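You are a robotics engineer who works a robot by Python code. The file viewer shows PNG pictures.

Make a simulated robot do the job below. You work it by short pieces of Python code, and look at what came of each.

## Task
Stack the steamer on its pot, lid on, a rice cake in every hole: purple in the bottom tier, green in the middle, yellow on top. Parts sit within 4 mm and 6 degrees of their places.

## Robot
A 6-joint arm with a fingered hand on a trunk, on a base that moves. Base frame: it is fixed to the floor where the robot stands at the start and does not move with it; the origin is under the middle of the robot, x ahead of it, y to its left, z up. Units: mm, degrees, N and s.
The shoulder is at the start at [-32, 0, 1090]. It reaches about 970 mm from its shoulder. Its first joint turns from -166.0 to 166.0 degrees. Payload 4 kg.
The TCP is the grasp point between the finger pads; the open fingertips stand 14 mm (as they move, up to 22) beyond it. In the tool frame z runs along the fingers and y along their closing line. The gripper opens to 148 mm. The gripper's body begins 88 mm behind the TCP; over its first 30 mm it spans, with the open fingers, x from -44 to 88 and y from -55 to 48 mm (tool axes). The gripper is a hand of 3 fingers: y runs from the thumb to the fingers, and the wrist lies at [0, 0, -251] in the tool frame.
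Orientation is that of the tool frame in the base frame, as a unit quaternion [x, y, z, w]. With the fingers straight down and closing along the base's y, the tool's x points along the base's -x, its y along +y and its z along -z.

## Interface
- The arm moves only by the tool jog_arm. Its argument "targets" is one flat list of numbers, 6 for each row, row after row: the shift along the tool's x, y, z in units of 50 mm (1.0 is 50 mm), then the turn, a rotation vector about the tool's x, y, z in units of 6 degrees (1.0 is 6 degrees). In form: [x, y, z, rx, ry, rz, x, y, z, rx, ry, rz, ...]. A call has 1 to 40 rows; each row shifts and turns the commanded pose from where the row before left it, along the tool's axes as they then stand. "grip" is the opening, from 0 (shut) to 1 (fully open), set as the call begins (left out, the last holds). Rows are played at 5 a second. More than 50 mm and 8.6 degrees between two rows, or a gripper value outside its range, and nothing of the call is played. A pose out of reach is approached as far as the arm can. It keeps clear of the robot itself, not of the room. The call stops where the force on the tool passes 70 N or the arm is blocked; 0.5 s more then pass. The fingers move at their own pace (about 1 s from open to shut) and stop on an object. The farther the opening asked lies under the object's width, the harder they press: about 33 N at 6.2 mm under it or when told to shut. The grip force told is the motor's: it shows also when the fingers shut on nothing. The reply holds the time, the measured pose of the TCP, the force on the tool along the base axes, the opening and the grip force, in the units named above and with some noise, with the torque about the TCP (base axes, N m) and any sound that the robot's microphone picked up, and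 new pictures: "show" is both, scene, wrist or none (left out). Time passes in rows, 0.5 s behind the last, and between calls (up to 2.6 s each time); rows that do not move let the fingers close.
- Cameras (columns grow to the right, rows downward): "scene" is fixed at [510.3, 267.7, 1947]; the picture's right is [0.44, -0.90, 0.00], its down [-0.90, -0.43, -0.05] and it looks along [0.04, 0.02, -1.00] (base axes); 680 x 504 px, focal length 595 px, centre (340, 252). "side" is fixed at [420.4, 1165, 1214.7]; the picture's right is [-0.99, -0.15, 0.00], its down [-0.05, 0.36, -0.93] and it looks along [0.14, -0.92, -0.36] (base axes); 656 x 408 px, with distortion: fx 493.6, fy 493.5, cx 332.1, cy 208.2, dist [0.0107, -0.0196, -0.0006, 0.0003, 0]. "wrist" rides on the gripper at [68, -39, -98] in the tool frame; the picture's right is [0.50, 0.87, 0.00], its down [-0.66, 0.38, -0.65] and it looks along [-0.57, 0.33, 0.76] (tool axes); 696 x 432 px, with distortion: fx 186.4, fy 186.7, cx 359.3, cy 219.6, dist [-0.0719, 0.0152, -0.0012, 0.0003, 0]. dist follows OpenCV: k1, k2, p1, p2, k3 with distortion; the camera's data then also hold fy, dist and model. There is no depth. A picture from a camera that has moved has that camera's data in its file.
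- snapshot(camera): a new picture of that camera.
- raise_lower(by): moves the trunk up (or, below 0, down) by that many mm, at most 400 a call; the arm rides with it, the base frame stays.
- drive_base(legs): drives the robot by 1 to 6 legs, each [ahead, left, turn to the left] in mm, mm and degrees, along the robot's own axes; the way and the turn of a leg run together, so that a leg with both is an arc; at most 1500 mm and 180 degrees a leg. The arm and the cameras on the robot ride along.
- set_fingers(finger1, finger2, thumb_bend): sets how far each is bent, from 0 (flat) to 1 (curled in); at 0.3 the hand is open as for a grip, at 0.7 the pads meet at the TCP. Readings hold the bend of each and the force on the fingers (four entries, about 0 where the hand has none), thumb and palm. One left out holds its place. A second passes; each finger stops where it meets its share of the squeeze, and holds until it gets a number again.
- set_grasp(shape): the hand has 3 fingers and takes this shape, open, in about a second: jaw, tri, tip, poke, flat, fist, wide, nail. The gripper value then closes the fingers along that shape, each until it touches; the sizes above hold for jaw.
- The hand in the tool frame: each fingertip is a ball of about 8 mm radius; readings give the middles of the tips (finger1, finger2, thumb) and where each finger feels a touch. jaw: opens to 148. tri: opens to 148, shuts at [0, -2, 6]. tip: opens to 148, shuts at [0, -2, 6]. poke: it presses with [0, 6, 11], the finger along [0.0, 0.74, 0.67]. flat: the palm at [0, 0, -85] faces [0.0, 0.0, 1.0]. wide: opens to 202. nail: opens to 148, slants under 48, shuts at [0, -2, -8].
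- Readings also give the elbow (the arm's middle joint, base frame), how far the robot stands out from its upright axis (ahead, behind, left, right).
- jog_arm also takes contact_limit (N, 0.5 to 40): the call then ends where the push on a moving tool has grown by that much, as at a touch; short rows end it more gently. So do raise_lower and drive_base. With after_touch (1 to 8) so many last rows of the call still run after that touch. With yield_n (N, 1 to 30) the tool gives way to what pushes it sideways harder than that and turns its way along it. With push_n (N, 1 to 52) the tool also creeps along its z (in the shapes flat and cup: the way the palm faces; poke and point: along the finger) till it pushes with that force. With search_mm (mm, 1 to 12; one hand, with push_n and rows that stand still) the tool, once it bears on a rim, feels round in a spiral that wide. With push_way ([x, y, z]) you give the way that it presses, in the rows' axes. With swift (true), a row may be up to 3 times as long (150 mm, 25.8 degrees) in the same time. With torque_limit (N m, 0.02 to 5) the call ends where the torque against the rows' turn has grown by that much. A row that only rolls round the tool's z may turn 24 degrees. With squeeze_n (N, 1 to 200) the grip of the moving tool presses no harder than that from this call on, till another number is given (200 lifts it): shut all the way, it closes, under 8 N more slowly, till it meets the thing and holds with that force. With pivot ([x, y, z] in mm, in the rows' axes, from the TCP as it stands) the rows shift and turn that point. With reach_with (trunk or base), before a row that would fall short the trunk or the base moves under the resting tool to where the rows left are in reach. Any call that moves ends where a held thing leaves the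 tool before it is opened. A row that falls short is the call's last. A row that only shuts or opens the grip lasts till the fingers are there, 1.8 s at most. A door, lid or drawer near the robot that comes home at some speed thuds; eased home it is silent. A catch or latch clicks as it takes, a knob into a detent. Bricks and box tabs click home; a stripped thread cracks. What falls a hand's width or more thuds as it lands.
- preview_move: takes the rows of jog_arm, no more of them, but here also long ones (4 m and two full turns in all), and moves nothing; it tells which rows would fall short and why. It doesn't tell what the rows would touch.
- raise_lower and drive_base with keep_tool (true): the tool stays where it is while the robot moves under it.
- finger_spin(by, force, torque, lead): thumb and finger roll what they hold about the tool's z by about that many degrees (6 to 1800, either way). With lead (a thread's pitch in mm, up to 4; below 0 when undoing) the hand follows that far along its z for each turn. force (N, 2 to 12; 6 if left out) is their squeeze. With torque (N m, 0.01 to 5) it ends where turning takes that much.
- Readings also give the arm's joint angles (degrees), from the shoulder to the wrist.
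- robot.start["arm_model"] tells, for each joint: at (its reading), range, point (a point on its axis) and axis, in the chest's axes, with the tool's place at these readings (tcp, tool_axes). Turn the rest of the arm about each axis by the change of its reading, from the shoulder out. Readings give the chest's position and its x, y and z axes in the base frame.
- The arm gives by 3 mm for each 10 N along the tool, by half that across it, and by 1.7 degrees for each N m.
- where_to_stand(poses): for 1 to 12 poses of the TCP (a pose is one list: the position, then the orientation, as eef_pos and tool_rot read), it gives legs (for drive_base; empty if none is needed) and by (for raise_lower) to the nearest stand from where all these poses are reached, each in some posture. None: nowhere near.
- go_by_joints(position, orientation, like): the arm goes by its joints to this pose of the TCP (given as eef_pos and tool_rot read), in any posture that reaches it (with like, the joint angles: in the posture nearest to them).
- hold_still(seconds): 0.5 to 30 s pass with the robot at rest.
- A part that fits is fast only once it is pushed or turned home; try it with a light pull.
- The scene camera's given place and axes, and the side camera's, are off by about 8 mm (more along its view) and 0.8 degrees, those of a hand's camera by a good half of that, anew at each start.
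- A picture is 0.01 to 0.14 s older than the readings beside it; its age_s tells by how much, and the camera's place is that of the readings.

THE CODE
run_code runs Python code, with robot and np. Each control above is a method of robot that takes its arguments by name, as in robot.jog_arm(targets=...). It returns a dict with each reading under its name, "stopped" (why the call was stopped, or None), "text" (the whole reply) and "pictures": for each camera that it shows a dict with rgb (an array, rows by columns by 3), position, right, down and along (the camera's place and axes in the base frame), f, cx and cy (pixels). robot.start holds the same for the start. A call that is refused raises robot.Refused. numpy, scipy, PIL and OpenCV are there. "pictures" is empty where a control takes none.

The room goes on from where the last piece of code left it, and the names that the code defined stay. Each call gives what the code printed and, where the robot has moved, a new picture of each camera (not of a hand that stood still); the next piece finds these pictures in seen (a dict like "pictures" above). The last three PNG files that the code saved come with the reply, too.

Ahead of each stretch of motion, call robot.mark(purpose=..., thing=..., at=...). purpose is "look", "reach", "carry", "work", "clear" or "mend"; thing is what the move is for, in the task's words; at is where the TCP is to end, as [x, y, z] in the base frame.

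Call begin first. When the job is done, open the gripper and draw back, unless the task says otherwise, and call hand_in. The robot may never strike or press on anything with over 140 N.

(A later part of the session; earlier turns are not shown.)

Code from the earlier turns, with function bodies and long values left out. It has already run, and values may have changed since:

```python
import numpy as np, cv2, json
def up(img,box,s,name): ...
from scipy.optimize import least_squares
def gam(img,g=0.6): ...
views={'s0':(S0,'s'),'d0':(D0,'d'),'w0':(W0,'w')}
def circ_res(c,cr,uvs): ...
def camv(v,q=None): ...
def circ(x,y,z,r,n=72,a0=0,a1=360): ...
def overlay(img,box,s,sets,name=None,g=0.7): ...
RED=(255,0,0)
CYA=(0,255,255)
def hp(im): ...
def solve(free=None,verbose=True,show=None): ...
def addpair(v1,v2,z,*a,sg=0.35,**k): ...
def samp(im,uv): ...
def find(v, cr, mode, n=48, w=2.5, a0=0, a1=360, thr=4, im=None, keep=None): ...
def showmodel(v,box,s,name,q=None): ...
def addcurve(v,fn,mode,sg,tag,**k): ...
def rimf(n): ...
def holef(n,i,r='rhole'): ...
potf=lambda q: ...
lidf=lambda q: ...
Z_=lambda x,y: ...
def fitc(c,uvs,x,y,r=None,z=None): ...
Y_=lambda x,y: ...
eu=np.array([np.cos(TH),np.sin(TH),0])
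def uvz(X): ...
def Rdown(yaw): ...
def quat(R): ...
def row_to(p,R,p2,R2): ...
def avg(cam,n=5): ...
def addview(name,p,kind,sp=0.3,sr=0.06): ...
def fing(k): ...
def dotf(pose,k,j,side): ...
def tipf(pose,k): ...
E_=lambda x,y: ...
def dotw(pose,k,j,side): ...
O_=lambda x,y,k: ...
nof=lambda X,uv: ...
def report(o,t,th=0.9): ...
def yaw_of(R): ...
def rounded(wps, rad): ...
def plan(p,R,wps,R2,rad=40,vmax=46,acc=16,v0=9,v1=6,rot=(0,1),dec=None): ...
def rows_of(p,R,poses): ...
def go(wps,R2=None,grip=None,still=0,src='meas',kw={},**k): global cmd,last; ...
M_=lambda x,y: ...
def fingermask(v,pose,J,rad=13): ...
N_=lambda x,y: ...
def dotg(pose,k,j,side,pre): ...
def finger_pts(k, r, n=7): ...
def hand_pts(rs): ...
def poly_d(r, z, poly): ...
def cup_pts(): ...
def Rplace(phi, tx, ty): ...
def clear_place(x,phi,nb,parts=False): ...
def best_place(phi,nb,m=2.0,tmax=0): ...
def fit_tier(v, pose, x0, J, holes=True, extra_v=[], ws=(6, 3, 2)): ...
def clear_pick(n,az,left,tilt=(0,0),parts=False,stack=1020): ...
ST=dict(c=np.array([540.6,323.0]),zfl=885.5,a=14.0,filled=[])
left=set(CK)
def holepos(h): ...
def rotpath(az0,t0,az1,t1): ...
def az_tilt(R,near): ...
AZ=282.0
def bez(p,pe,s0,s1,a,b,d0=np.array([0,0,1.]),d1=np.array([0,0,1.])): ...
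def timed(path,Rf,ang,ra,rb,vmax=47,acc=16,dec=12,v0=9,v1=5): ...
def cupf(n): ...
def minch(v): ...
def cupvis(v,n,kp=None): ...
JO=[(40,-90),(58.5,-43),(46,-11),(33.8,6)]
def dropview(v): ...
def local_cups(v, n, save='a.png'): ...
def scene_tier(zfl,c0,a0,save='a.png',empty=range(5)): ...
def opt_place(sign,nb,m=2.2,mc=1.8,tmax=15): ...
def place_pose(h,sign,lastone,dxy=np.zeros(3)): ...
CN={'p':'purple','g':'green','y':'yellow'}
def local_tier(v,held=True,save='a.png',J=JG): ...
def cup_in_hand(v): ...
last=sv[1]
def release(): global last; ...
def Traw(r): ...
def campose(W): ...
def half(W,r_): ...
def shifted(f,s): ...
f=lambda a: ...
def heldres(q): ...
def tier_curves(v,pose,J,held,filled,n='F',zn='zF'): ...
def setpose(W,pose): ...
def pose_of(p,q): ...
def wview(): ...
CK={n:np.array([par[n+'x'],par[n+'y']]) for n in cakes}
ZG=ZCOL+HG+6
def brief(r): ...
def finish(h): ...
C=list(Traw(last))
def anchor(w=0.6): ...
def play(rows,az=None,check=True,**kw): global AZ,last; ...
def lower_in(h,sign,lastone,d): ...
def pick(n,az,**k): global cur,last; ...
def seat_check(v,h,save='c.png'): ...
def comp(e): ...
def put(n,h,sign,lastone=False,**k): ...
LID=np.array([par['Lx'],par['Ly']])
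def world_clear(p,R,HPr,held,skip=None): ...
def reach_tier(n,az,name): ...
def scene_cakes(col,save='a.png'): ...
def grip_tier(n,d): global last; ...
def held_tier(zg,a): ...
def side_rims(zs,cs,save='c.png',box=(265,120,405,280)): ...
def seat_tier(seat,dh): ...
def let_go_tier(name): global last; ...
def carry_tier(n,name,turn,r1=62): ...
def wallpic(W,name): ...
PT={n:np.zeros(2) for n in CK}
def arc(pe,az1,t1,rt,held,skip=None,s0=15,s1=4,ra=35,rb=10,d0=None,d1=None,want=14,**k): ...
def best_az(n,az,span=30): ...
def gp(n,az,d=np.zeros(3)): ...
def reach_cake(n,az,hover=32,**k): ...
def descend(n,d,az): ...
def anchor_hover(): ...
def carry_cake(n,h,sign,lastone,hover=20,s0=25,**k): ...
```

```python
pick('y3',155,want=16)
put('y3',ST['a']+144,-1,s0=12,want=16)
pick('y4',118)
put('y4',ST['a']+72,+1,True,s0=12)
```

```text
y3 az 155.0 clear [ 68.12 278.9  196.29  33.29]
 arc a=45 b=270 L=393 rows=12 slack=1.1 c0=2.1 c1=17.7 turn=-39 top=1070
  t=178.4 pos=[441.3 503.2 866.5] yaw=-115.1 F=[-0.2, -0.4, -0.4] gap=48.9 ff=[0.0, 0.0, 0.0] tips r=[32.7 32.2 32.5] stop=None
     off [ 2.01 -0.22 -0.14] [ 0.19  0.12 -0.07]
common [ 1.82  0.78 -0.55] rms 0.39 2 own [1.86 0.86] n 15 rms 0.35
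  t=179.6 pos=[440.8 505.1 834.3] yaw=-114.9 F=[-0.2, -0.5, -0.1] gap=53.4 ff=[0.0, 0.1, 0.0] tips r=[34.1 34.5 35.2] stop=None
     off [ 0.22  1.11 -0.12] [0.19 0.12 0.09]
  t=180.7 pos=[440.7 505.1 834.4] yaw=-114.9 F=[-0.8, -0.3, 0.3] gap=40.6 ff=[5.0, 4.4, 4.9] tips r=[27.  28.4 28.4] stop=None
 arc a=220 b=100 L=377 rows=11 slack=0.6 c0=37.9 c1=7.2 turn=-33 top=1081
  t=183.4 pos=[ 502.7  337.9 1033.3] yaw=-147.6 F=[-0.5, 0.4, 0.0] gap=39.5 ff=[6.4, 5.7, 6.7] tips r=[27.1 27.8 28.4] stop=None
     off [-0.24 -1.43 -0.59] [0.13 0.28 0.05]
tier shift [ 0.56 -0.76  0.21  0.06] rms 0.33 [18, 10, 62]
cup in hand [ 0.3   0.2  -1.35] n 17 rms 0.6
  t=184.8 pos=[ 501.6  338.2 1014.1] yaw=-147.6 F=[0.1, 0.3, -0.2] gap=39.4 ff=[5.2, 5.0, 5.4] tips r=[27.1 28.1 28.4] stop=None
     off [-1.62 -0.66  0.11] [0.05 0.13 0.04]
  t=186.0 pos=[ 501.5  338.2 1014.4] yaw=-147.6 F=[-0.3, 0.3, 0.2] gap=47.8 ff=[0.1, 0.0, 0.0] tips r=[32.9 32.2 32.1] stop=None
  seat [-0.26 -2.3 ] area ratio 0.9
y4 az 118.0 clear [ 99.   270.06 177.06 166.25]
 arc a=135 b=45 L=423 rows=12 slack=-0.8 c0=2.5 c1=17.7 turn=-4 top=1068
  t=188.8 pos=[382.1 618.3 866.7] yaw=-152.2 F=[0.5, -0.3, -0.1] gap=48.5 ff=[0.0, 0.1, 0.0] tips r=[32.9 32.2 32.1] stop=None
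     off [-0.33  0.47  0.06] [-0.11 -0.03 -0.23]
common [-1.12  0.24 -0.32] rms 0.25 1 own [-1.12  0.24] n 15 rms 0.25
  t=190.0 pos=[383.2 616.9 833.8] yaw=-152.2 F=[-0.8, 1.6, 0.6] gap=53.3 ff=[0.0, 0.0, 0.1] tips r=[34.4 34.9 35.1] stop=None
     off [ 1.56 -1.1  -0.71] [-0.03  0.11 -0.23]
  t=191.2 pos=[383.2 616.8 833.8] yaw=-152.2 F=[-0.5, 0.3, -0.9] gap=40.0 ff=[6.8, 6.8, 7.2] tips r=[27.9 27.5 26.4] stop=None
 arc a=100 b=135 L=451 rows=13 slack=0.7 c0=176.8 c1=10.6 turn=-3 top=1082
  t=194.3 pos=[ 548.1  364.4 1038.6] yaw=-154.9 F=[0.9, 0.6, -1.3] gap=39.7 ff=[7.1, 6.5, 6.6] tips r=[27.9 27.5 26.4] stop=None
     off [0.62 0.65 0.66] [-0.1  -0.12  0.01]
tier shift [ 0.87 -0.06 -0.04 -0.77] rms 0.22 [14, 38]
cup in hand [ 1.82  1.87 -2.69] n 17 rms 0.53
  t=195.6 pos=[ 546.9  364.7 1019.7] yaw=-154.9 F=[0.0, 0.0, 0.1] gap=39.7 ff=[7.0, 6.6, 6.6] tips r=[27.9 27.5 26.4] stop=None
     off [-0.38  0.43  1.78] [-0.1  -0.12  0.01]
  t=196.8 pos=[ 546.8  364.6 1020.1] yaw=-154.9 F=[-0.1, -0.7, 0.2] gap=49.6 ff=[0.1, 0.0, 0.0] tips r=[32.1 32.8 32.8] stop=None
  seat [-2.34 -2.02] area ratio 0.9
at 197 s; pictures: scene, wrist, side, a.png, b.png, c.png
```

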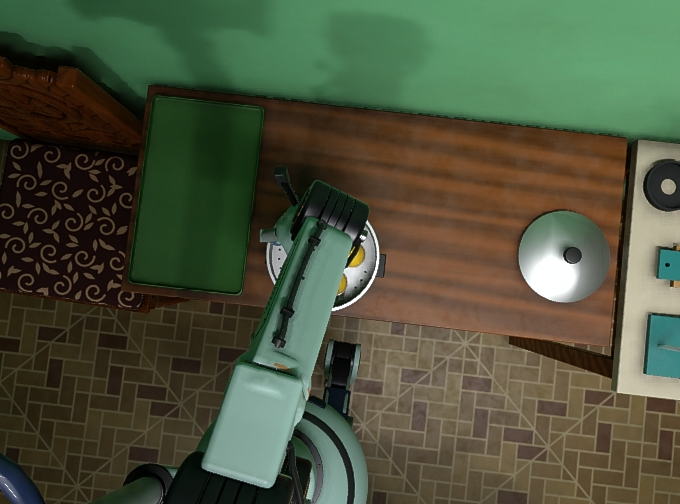

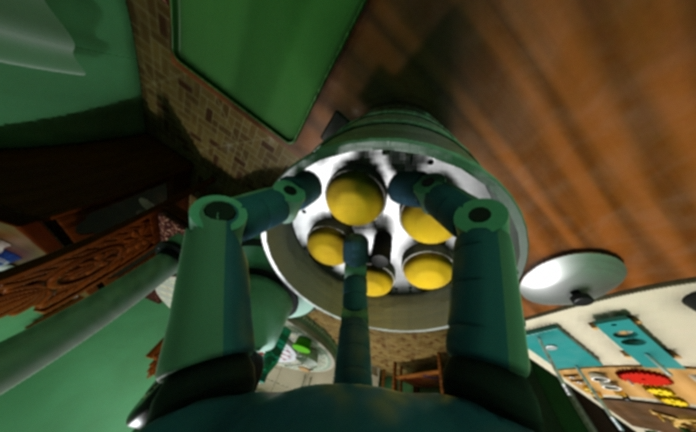

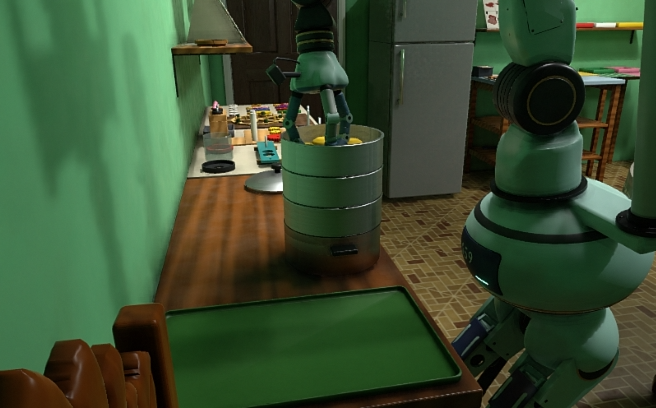

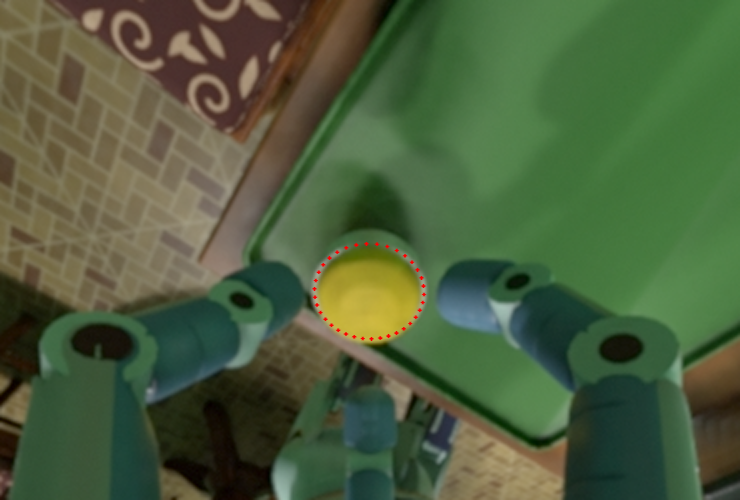

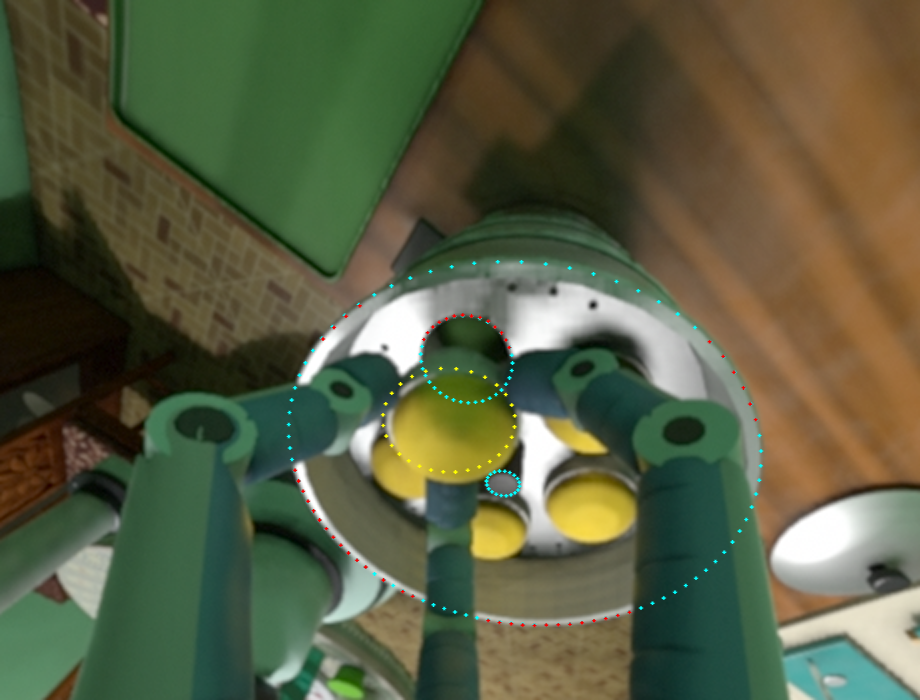

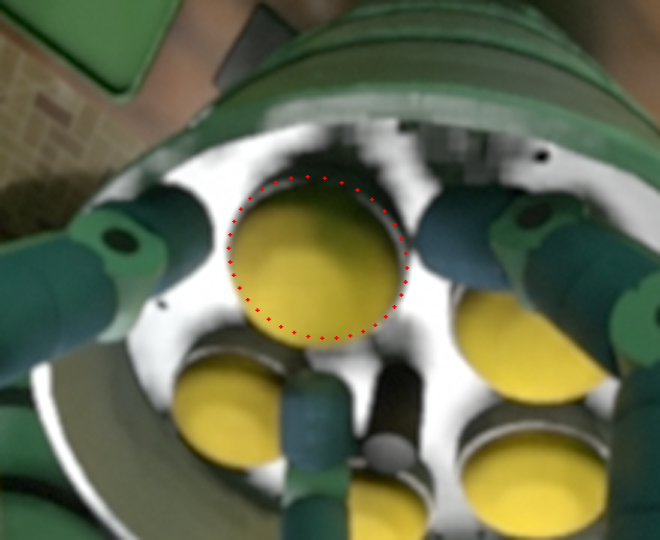

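```python
rows=arc(np.r_[LID,890],116,(0,0),32.5,False,want=18,s1=10)
robot.mark(purpose='reach',thing='lid',at=[*map(float,LID),854.5])
play(rows,116); assert not last['stopped']; anchor_hover()
scene_cakes('y')
def lid_fit(v,x0,J,save='b.png'):
    c=camv(v); kp=fingermask(v,Traw(last),J,rad=12); x=np.array(x0,float)
    def keep(r,lim):
        def f(X,uv):
            dd=c.pos-X; dd/=np.linalg.norm(dd,axis=1)[:,None]; return (((X[:,:2]-x[:2])/r*dd[:,:2]).sum(1)<lim)&kp(X,uv)
        return f
    f1=lambda x:(x[0],x[1],x[2],88.6); f2=lambda x:(x[0],x[1],x[2]+x[3],16.3)
    for w in (5,3,2):
        u1=find(v,f1(x),0,n=72,w=w,thr=4,keep=keep(88.6,0.15)); u2=find(v,f2(x),0,n=36,w=w,thr=4,keep=keep(16.3,0.05))
        s=least_squares(lambda y:np.r_[circ_res(c,f1(y),u1),circ_res(c,f2(y),u2) if len(u2) else [],(y[3]-42)*0.3],x,loss='soft_l1',f_scale=0.3); x=s.x
    print('lid',x,len(u1),len(u2),np.sqrt(np.mean(s.fun**2)).round(2))
    overlay(views[v][0]['rgbf'],(170,10,540,300),3,[(c.proj(circ(*f1(x))),CYA),(c.proj(circ(*f2(x),24)),CYA),(u1,RED),(u2,RED)],save); return x
v=wview(); xl=lid_fit(v,[*LID,811,42],JO); dropview(v); print(LID)
up(gam(avg('side',3)['rgbf']),(230,100,400,215),7,'c.png')
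```

```text
arc a=100 b=70 L=578 rows=16 slack=1.0 c0=1.5 c1=163.0 turn=1 top=1065
  t=200.4 pos=[750.9 -87.9 889.6] yaw=-154.3 F=[0.0, 0.1, 0.0] gap=49.9 ff=[0.0, 0.0, 0.0] tips r=[32.1 33.2 32.8] stop=None
     off [ 1.77 -1.1  -0.4 ] [ 0.2   0.16 -0.35]
rim [540.56 322.07  86.69] 60
 hole 12 offset [-2.05 -0.92] area 448.9375
 hole 84 offset [-1.53 -0.65] area 452.8125
 hole 300 offset [-2.07  0.11] area 445.5
 hole 156 offset [ 0.   -1.47] area 466.9375
 hole 228 offset [-0.22  0.24] area 453.0
lid [751.66 -88.4  809.44  43.74] 58 22 0.34
[749.13 -86.8 ]
at 200 s; pictures: scene, wrist, side, a.png, b.png, c.png
```

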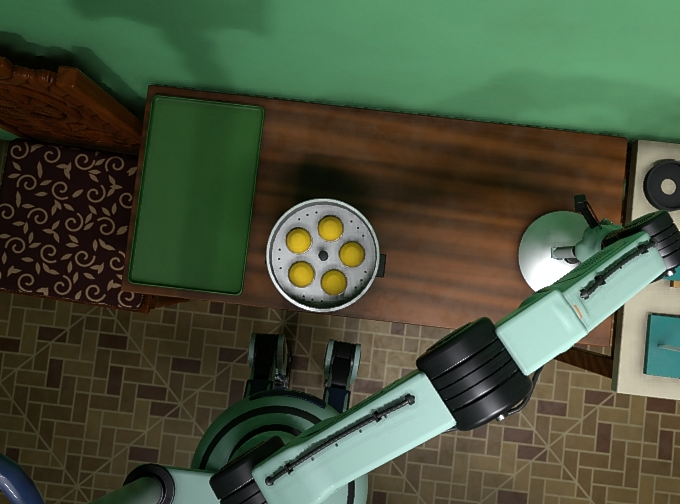

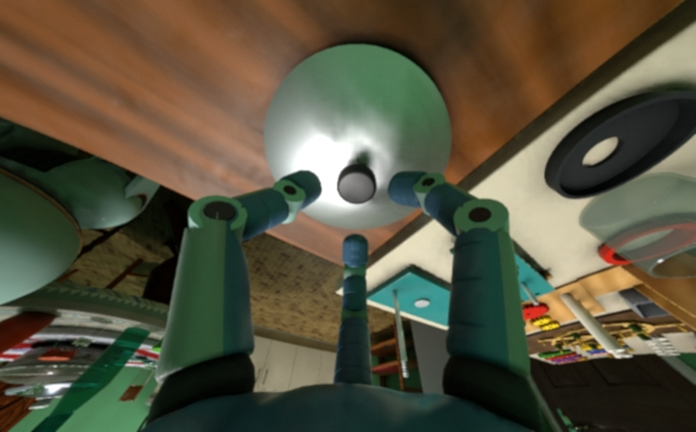

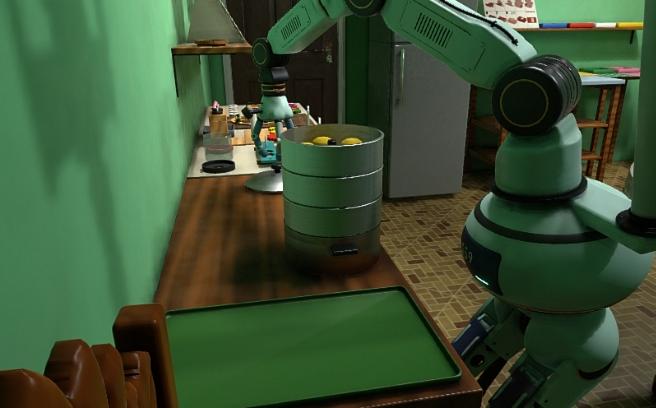

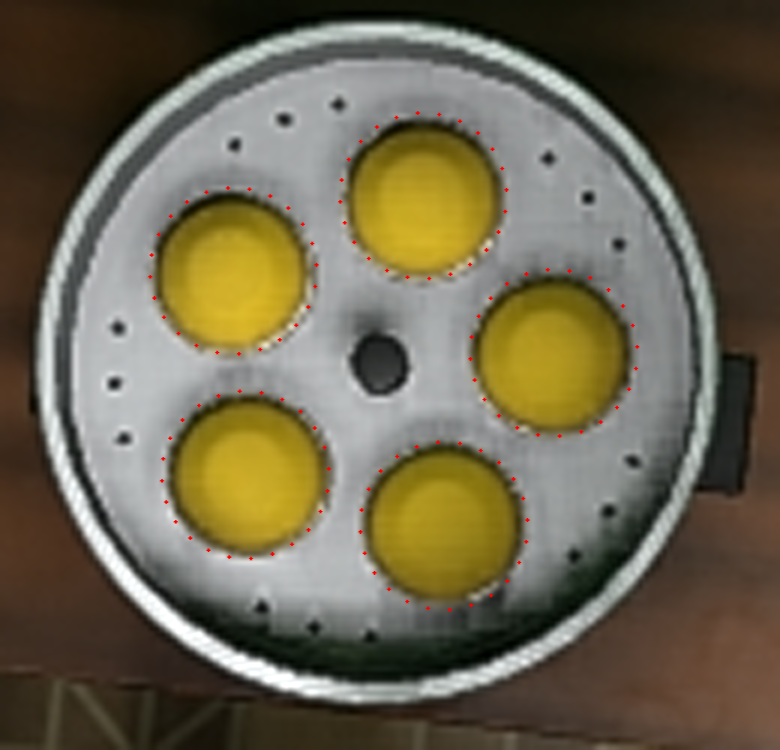

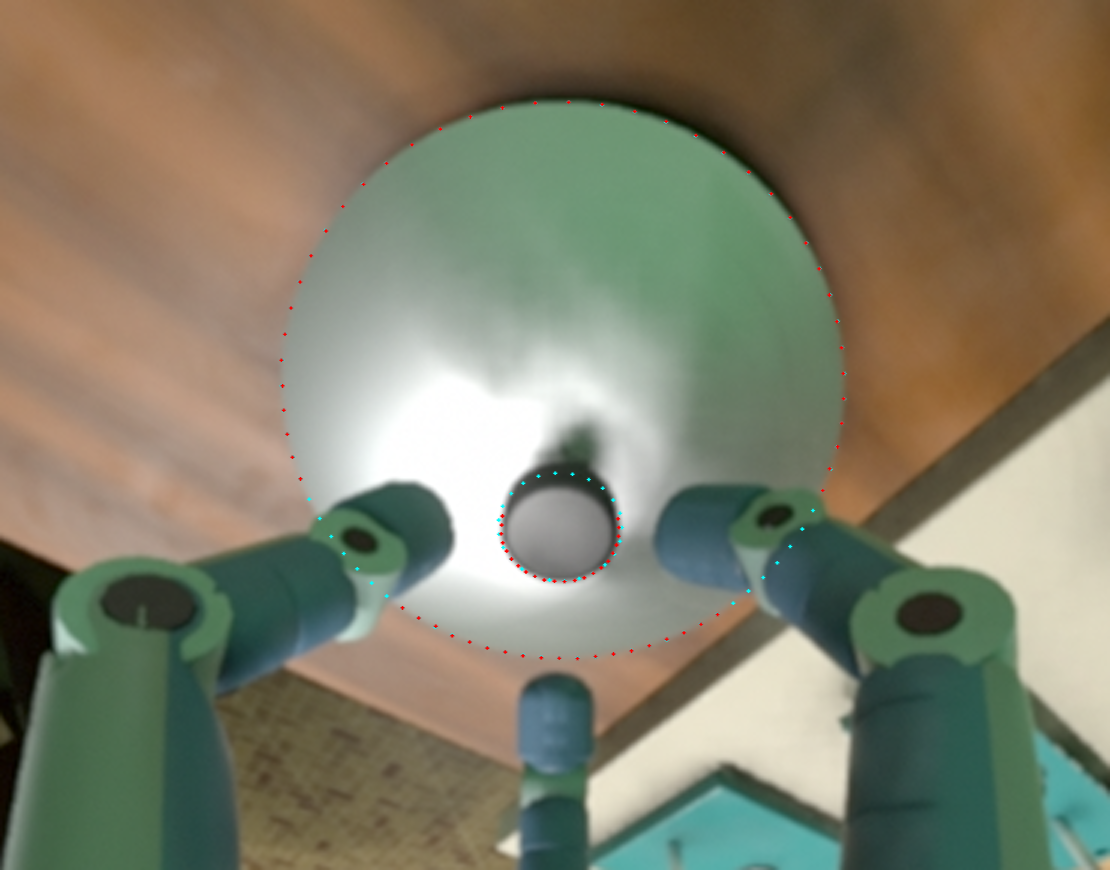

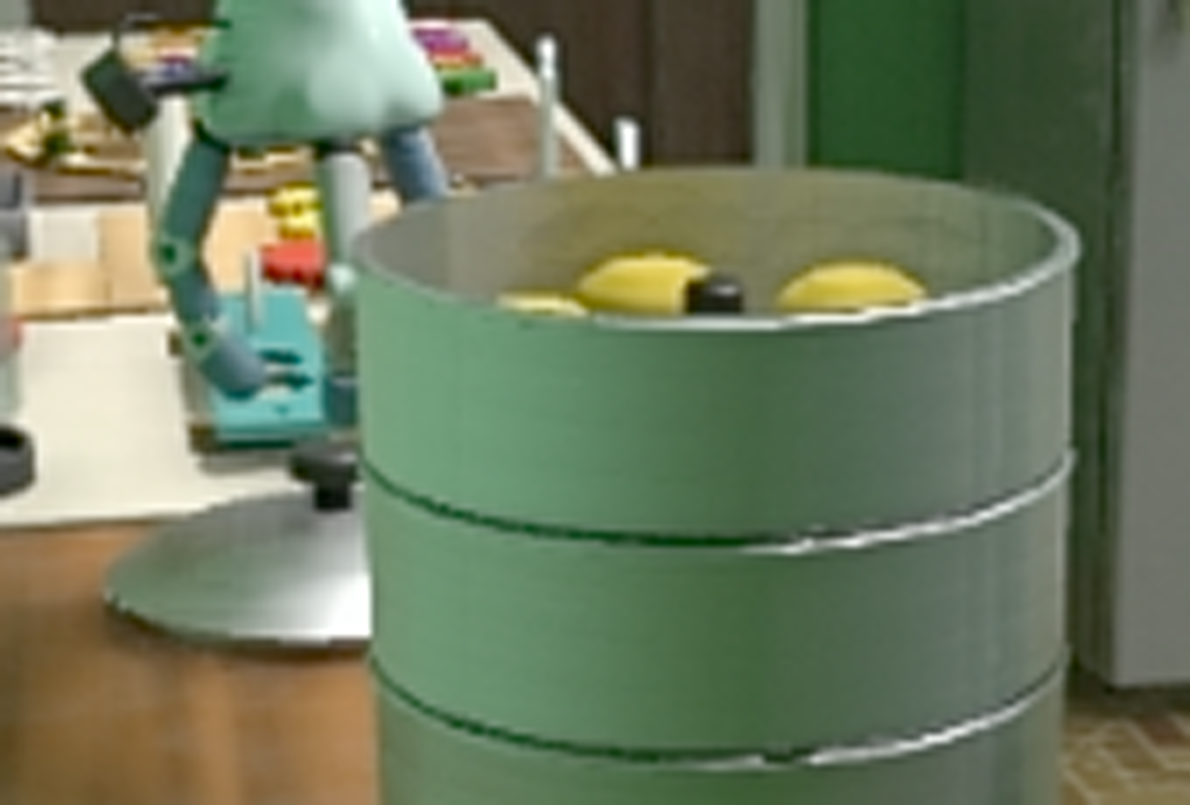

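```python
anchor(0.5)
p,R=C; t=np.r_[xl[:2]*0.8+LID*0.2,854.3]
poses=plan(p,R,[np.r_[t[:2],p[2]-14],t],Rplace(116,0,0),rad=6,vmax=15,acc=10,dec=5,v0=8,v1=4)
play(rows_of(p,R,poses),check=False); anchor(); assert not last['stopped'] and max(last['finger forces'])<0.8
v=wview(); xl2=lid_fit(v,xl,JO,'a.png'); dropview(v); print(xl2[:3]-Traw(last)[0])
assert np.linalg.norm(xl2[:2]-Traw(last)[0][:2])<2.5 and -3<xl2[2]+xl2[3]-Traw(last)[0][2]<2
last=robot.jog_arm(targets=[0.0]*6,grip=0.0,squeeze_n=18); brief(last); print(last['text'].split('touch')[1][:80])
JL=[(40,-90),(55,-42),(37,-10),(22,6)]
v=wview(); xl3=lid_fit(v,xl2,JL,'b.png'); dropview(v); print(xl3[:3]-Traw(last)[0])
```

```text
t=201.5 pos=[750.  -89.1 853.3] yaw=-153.8 F=[-0.3, -0.1, -0.5] gap=49.9 ff=[0.1, 0.0, 0.0] tips r=[32.1 33.2 32.8] stop=None
     off [-1.15 -1.02 -1.  ] [-0.25  0.06  0.24]
lid [750.43 -89.43 809.05  43.79] 54 17 0.38
[  0.43  -0.33 -44.25]
  t=203.0 pos=[749.9 -88.9 853.4] yaw=-153.8 F=[-0.8, 0.8, -0.5] gap=28.2 ff=[12.2, 11.2, 13.0] tips r=[22.2 20.6 19.2] stop=None
: [[15.2, 8.6, 5.9], [-13.1, 8.8, 5.8], [0.3, -14.4, 5.8]]
joint angles: [51.2, 
lid [751.36 -90.88 809.03  43.27] 53 9 0.26
[  1.46  -1.98 -44.37]
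at 203 s; pictures: scene, wrist, side, a.png, b.png
```

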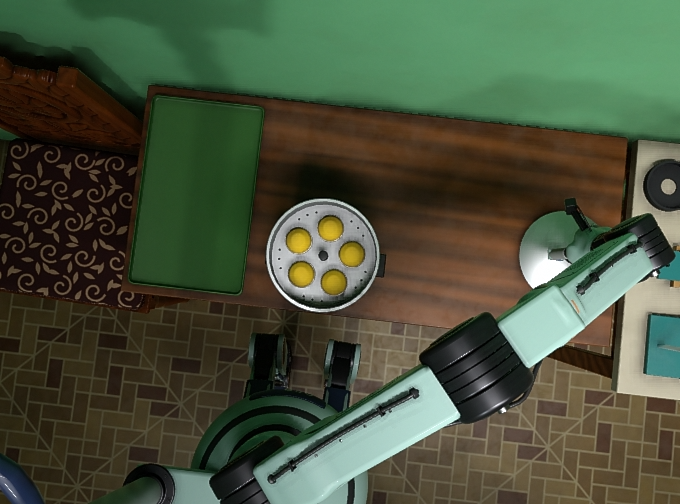

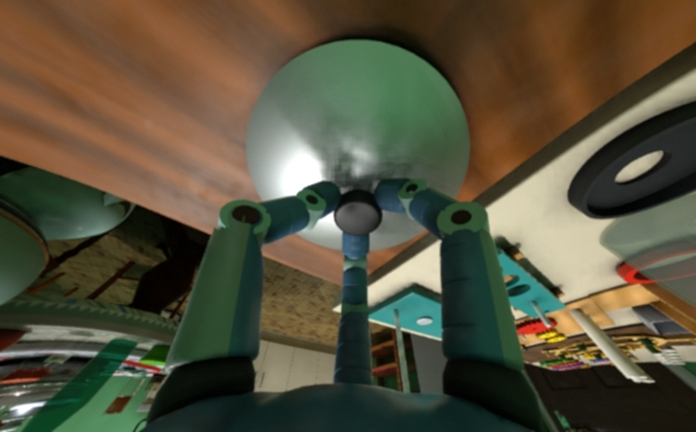

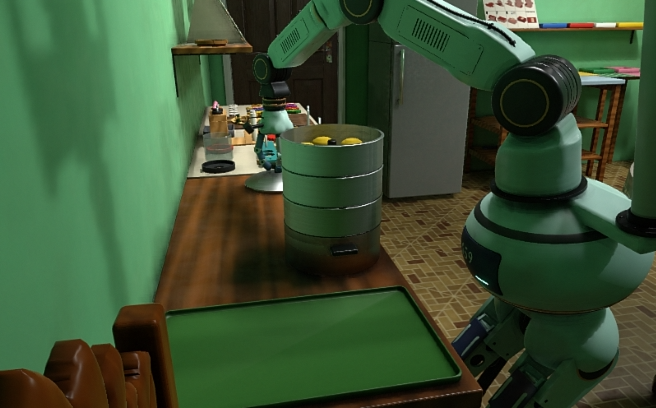

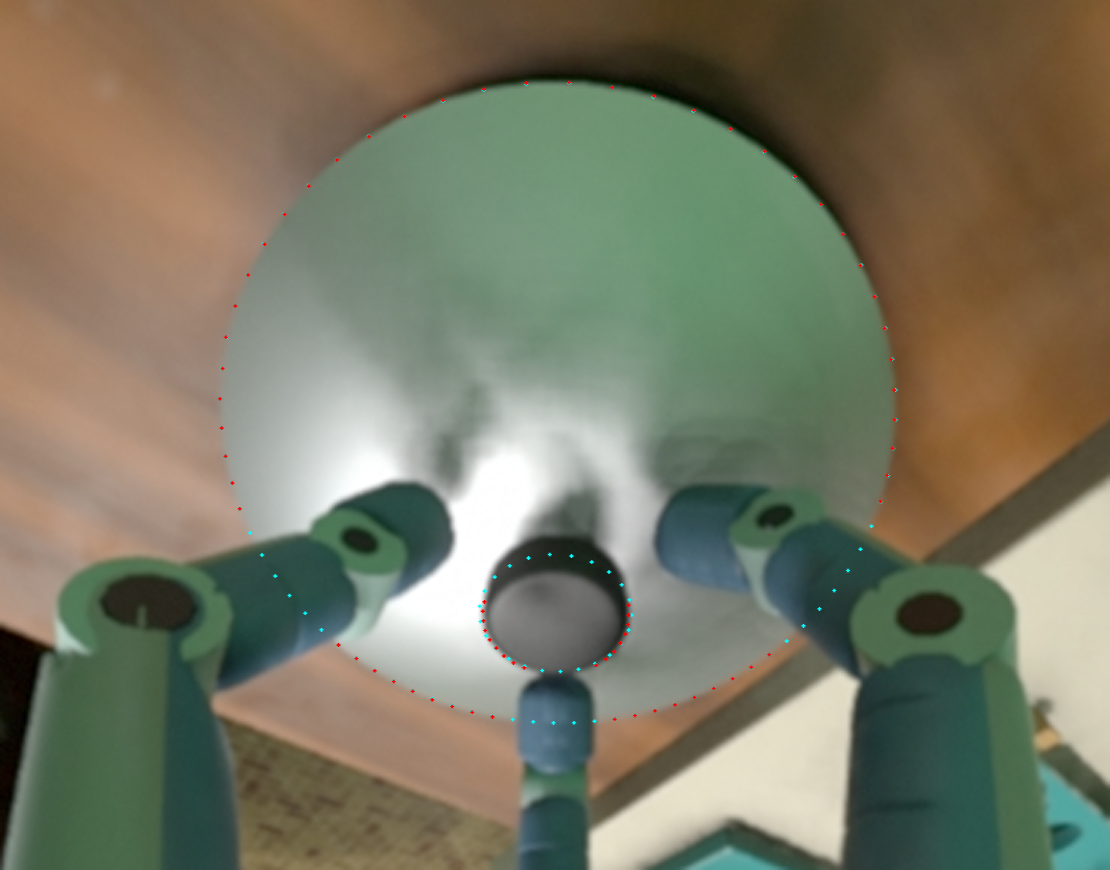

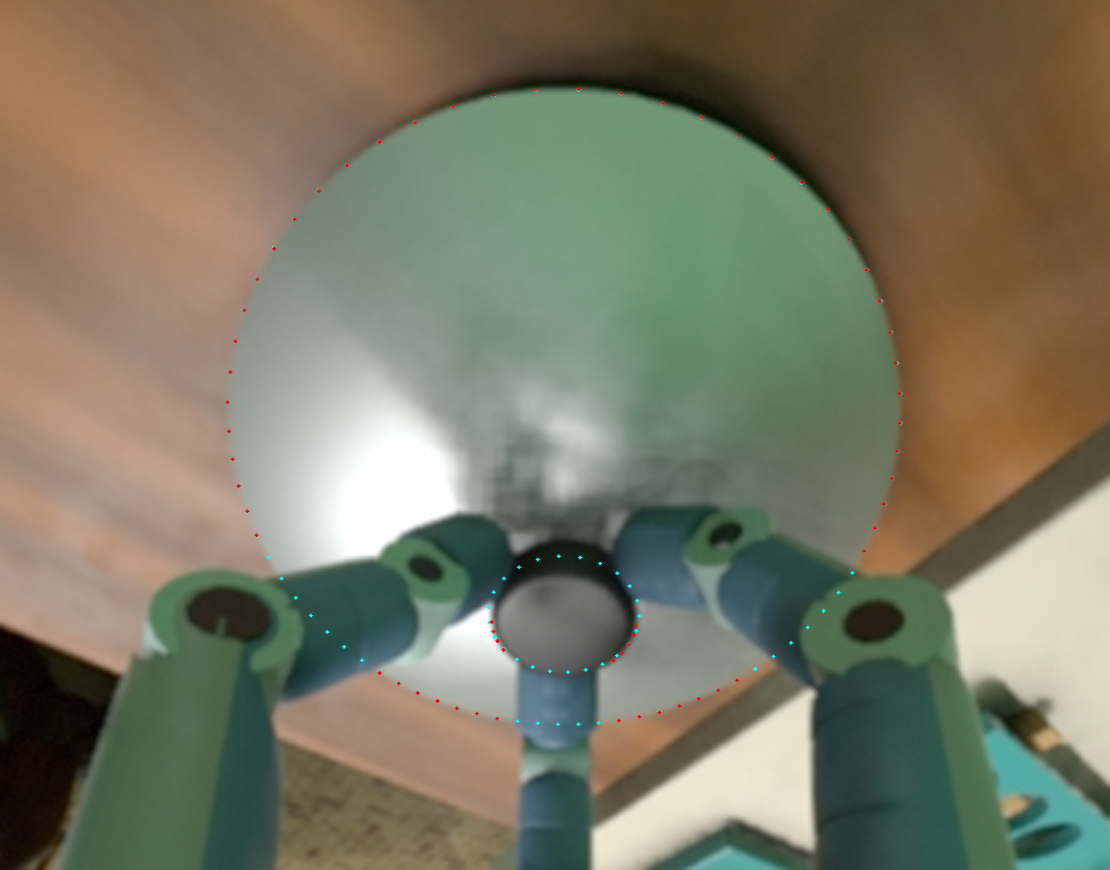

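```python
off=xl3[:3]-Traw(last)[0]; ST['c']=np.array([540.55,322.3]); zrim=ST['zfl']+38.7; zgl=Traw(last)[0][2]
seat=zrim+1.8-off[2]; xy=ST['c']-off[:2]; p,R=C; top=seat+38
poses=plan(p,R,[np.r_[p[:2],top],np.r_[xy,top],np.r_[xy,seat+17]],R,rad=[215,18],acc=10,dec=7,v0=7,v1=4,vmax=42)
P=np.array([p]+[q[0] for q in poses]); P=np.vstack([np.linspace(a,b,6) for a,b in zip(P[:-1],P[1:])])
gap=np.linalg.norm(P[:,:2]-xy,axis=1)-178; dz=P[:,2]-54-zrim; cl=np.hypot(np.maximum(gap,0),np.maximum(dz,0))[gap>-150].min(); print(cl); assert cl>18
robot.mark(purpose='carry',thing='lid',at=[*map(float,xy),float(seat)])
play(rows_of(p,R,poses)+[0.0]*6); assert not last['stopped']; anchor_hover()
v=wview(); xl4=lid_fit(v,np.r_[Traw(last)[0]+off,43.3],JL,'b.png'); dropview(v); print(xl4[:3]-Traw(last)[0],xl4[:2]-ST['c'])
views['st']=(avg('scene',4),'s'); c=camv('st')
u=find('st',(*xl4[:3],88.6),0,n=72,w=2,thr=8,keep=lambda X,uv:((uv[:,1]<280)|(uv[:,0]>340))&(uv[:,1]>205)); s=least_squares(lambda y:circ_res(c,(y[0],y[1],xl4[2],y[2]),u),[*xl4[:2],88],loss='soft_l1',f_scale=0.2); print('scene',s.x,len(u))
overlay(views['st'][0]['rgbf'],(250,185,400,330),6,[(u,RED)],'a.png',1.0); dropview('st')
side_rims([(zrim,87),(xl4[2],88.6)],[ST['c'],xl4[:2]],box=(265,80,405,220))
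```

```text
30.166353657004947
  t=207.7 pos=[ 537.3  325.2 1092.7] yaw=-153.8 F=[-0.6, -0.5, -3.4] gap=27.3 ff=[16.7, 15.8, 15.6] tips r=[22.9 21.7 17.6] stop=None
     off [-1.79  0.92 -0.08] [ 0.06 -0.17  0.1 ]
lid [ 539.43  322.61 1048.04   43.17] 52 10 0.36
[  2.13  -2.59 -44.66] [-1.12  0.31]
scene [539.45 321.62  88.08] 38
at 208 s; pictures: scene, wrist, side, b.png, a.png, c.png
```

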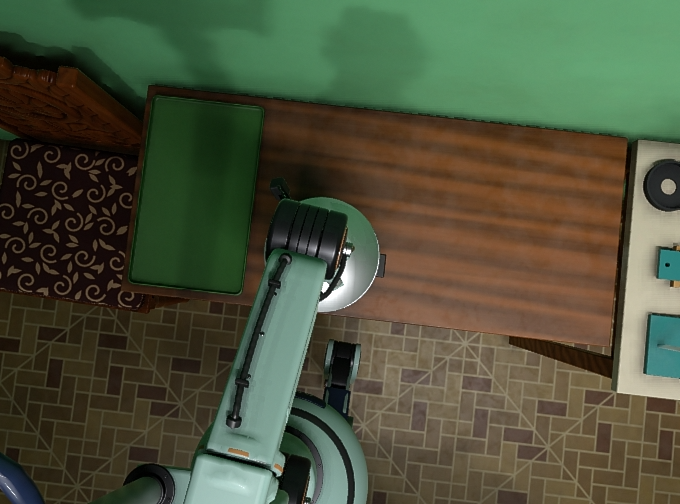

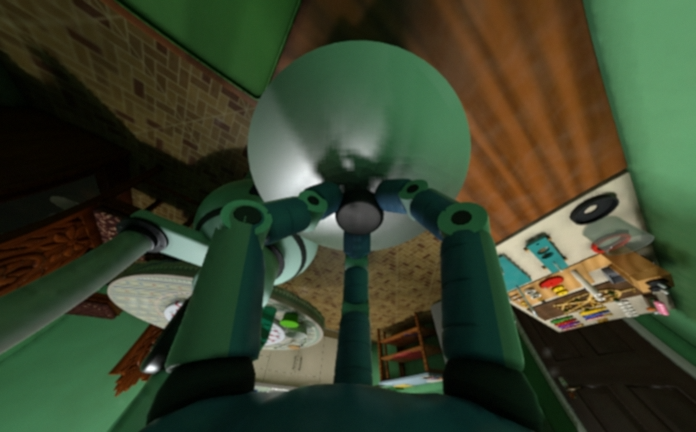

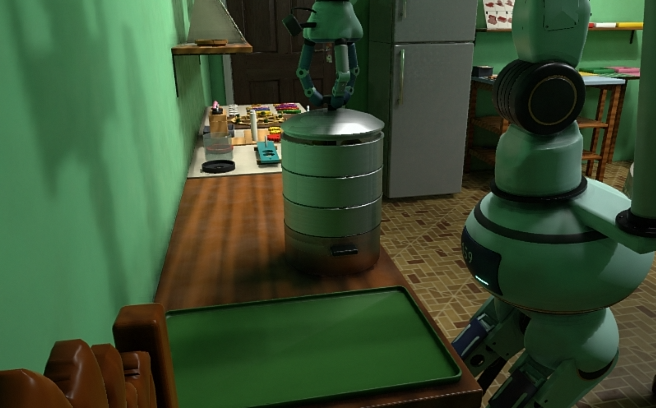

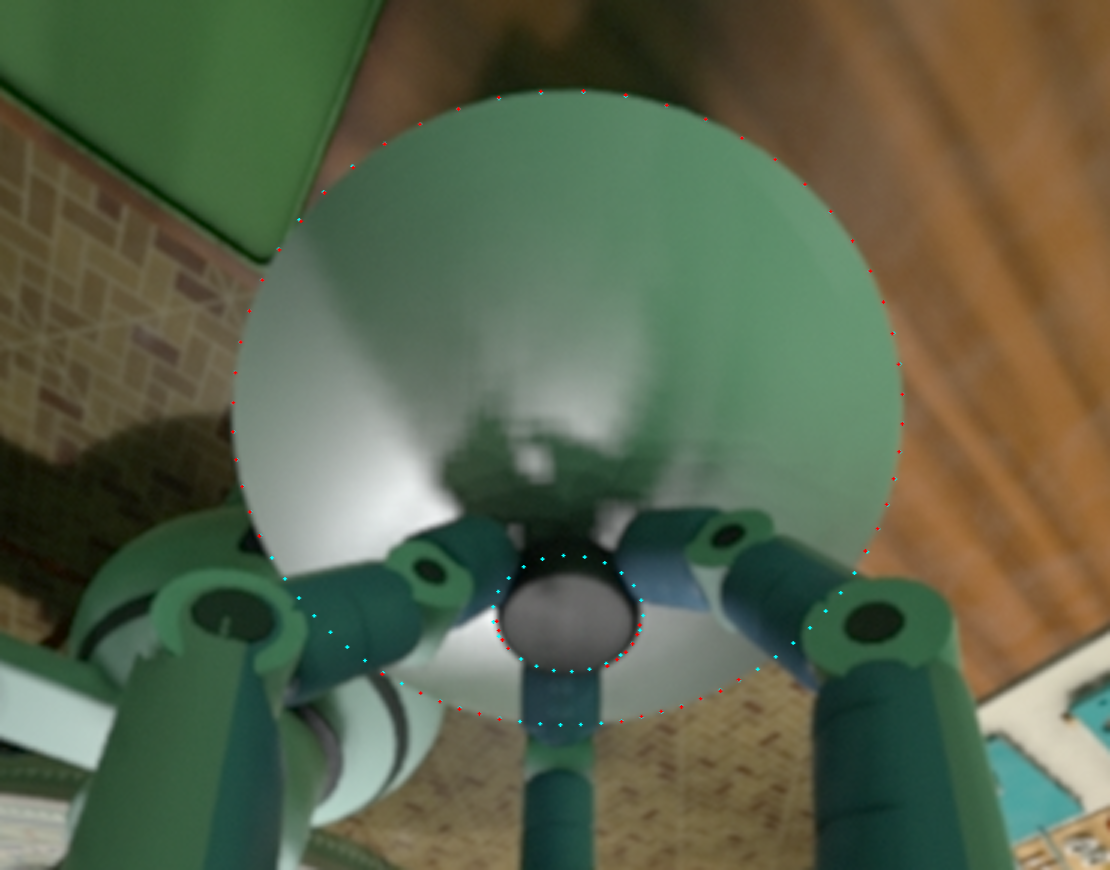

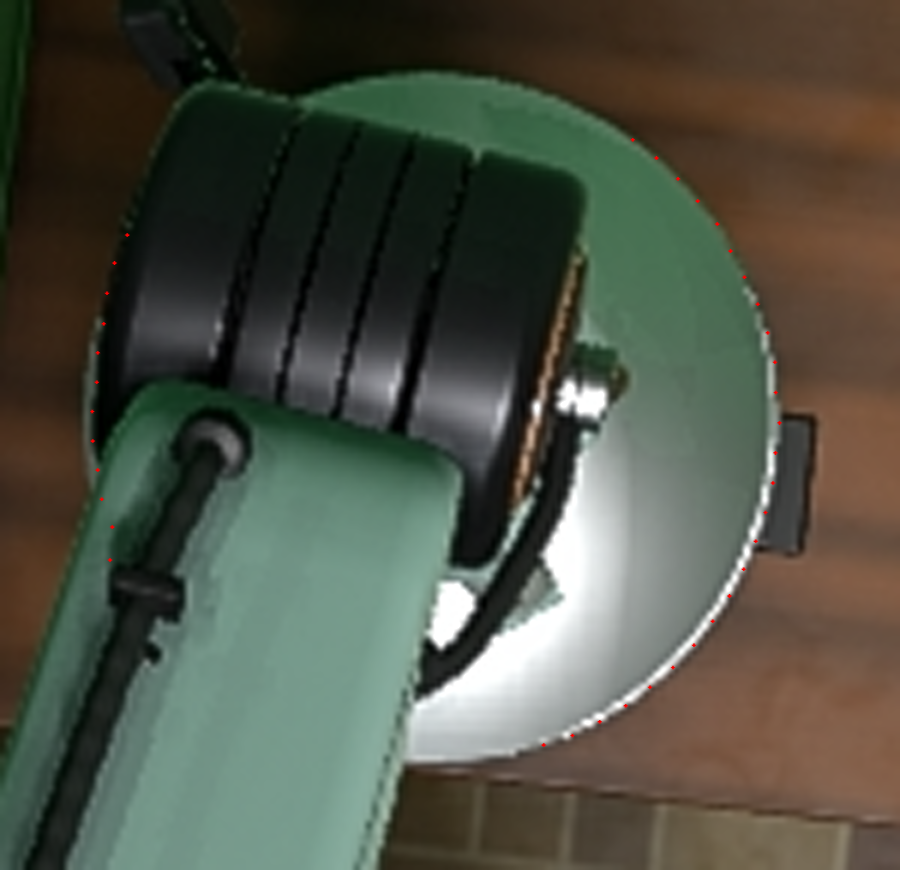

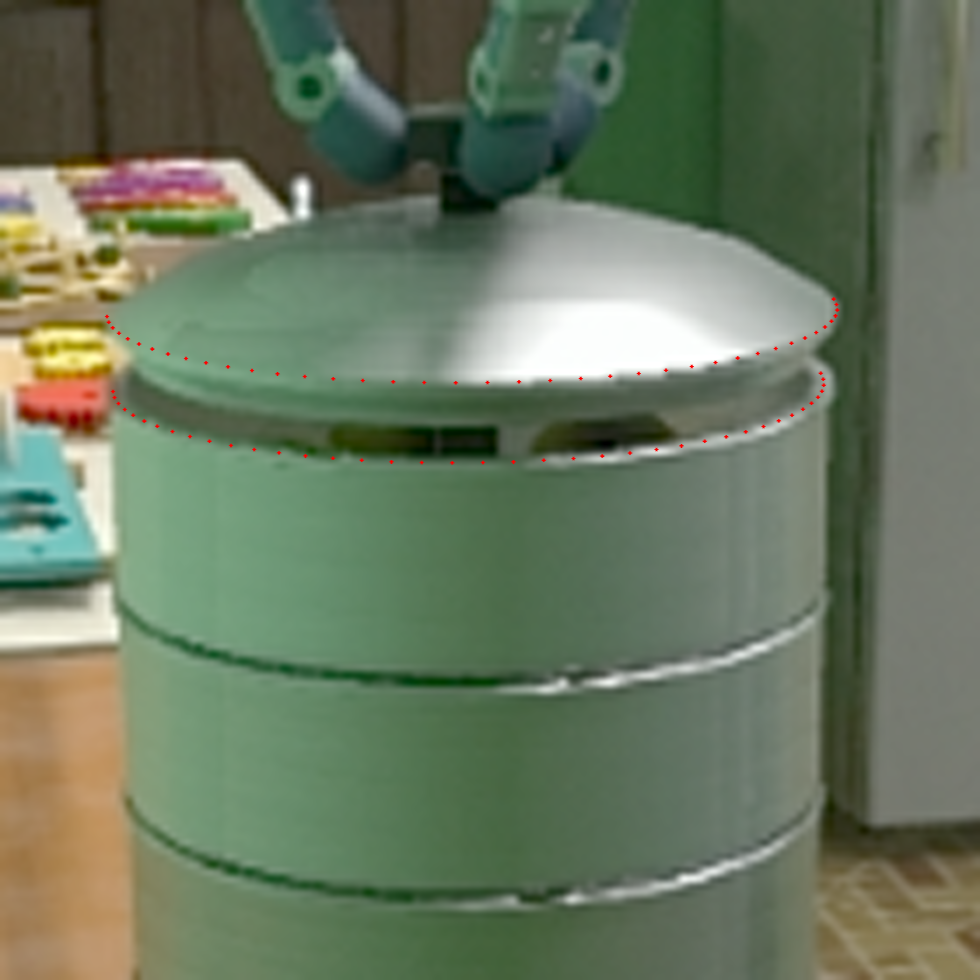

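```python
p,R=C; xy=ST['c']-(xl4[:2]-Traw(last)[0][:2])+[0.2,0.3]
poses=plan(p,R,[np.r_[xy,p[2]-3],np.r_[xy,seat-6]],R,rad=1.5,vmax=4.5,acc=6,dec=4,v0=6,v1=3)
play(rows_of(p,R,poses),check=False,contact_limit=6.0); print('seat expected',seat)
v=wview(); xl5=lid_fit(v,np.r_[Traw(last)[0]+(xl4[:3]-[537.3,325.2,1092.7]),43.3],JL,'b.png'); dropview(v); print(xl5[:2]-ST['c'],xl5[2]-zrim)
side_rims([(zrim,89)],[ST['c']],box=(265,80,405,220))
```

```text
t=209.5 pos=[ 537.   325.7 1077.5] yaw=-153.8 F=[0.2, 0.5, -1.4] gap=28.1 ff=[17.2, 16.0, 15.8] tips r=[22.9 21.3 17.2] stop=stopped in row 6: the force on the tool changed by as much as was asked; the commanded pose now lies on the row's line, as far along as the tool got
seat expected 1075.7758279964241
lid [ 539.66  322.74 1033.     43.12] 51 11 0.45
[-0.89  0.44] 3.3948694208002053
at 209 s; pictures: scene, wrist, side, b.png, c.png
```

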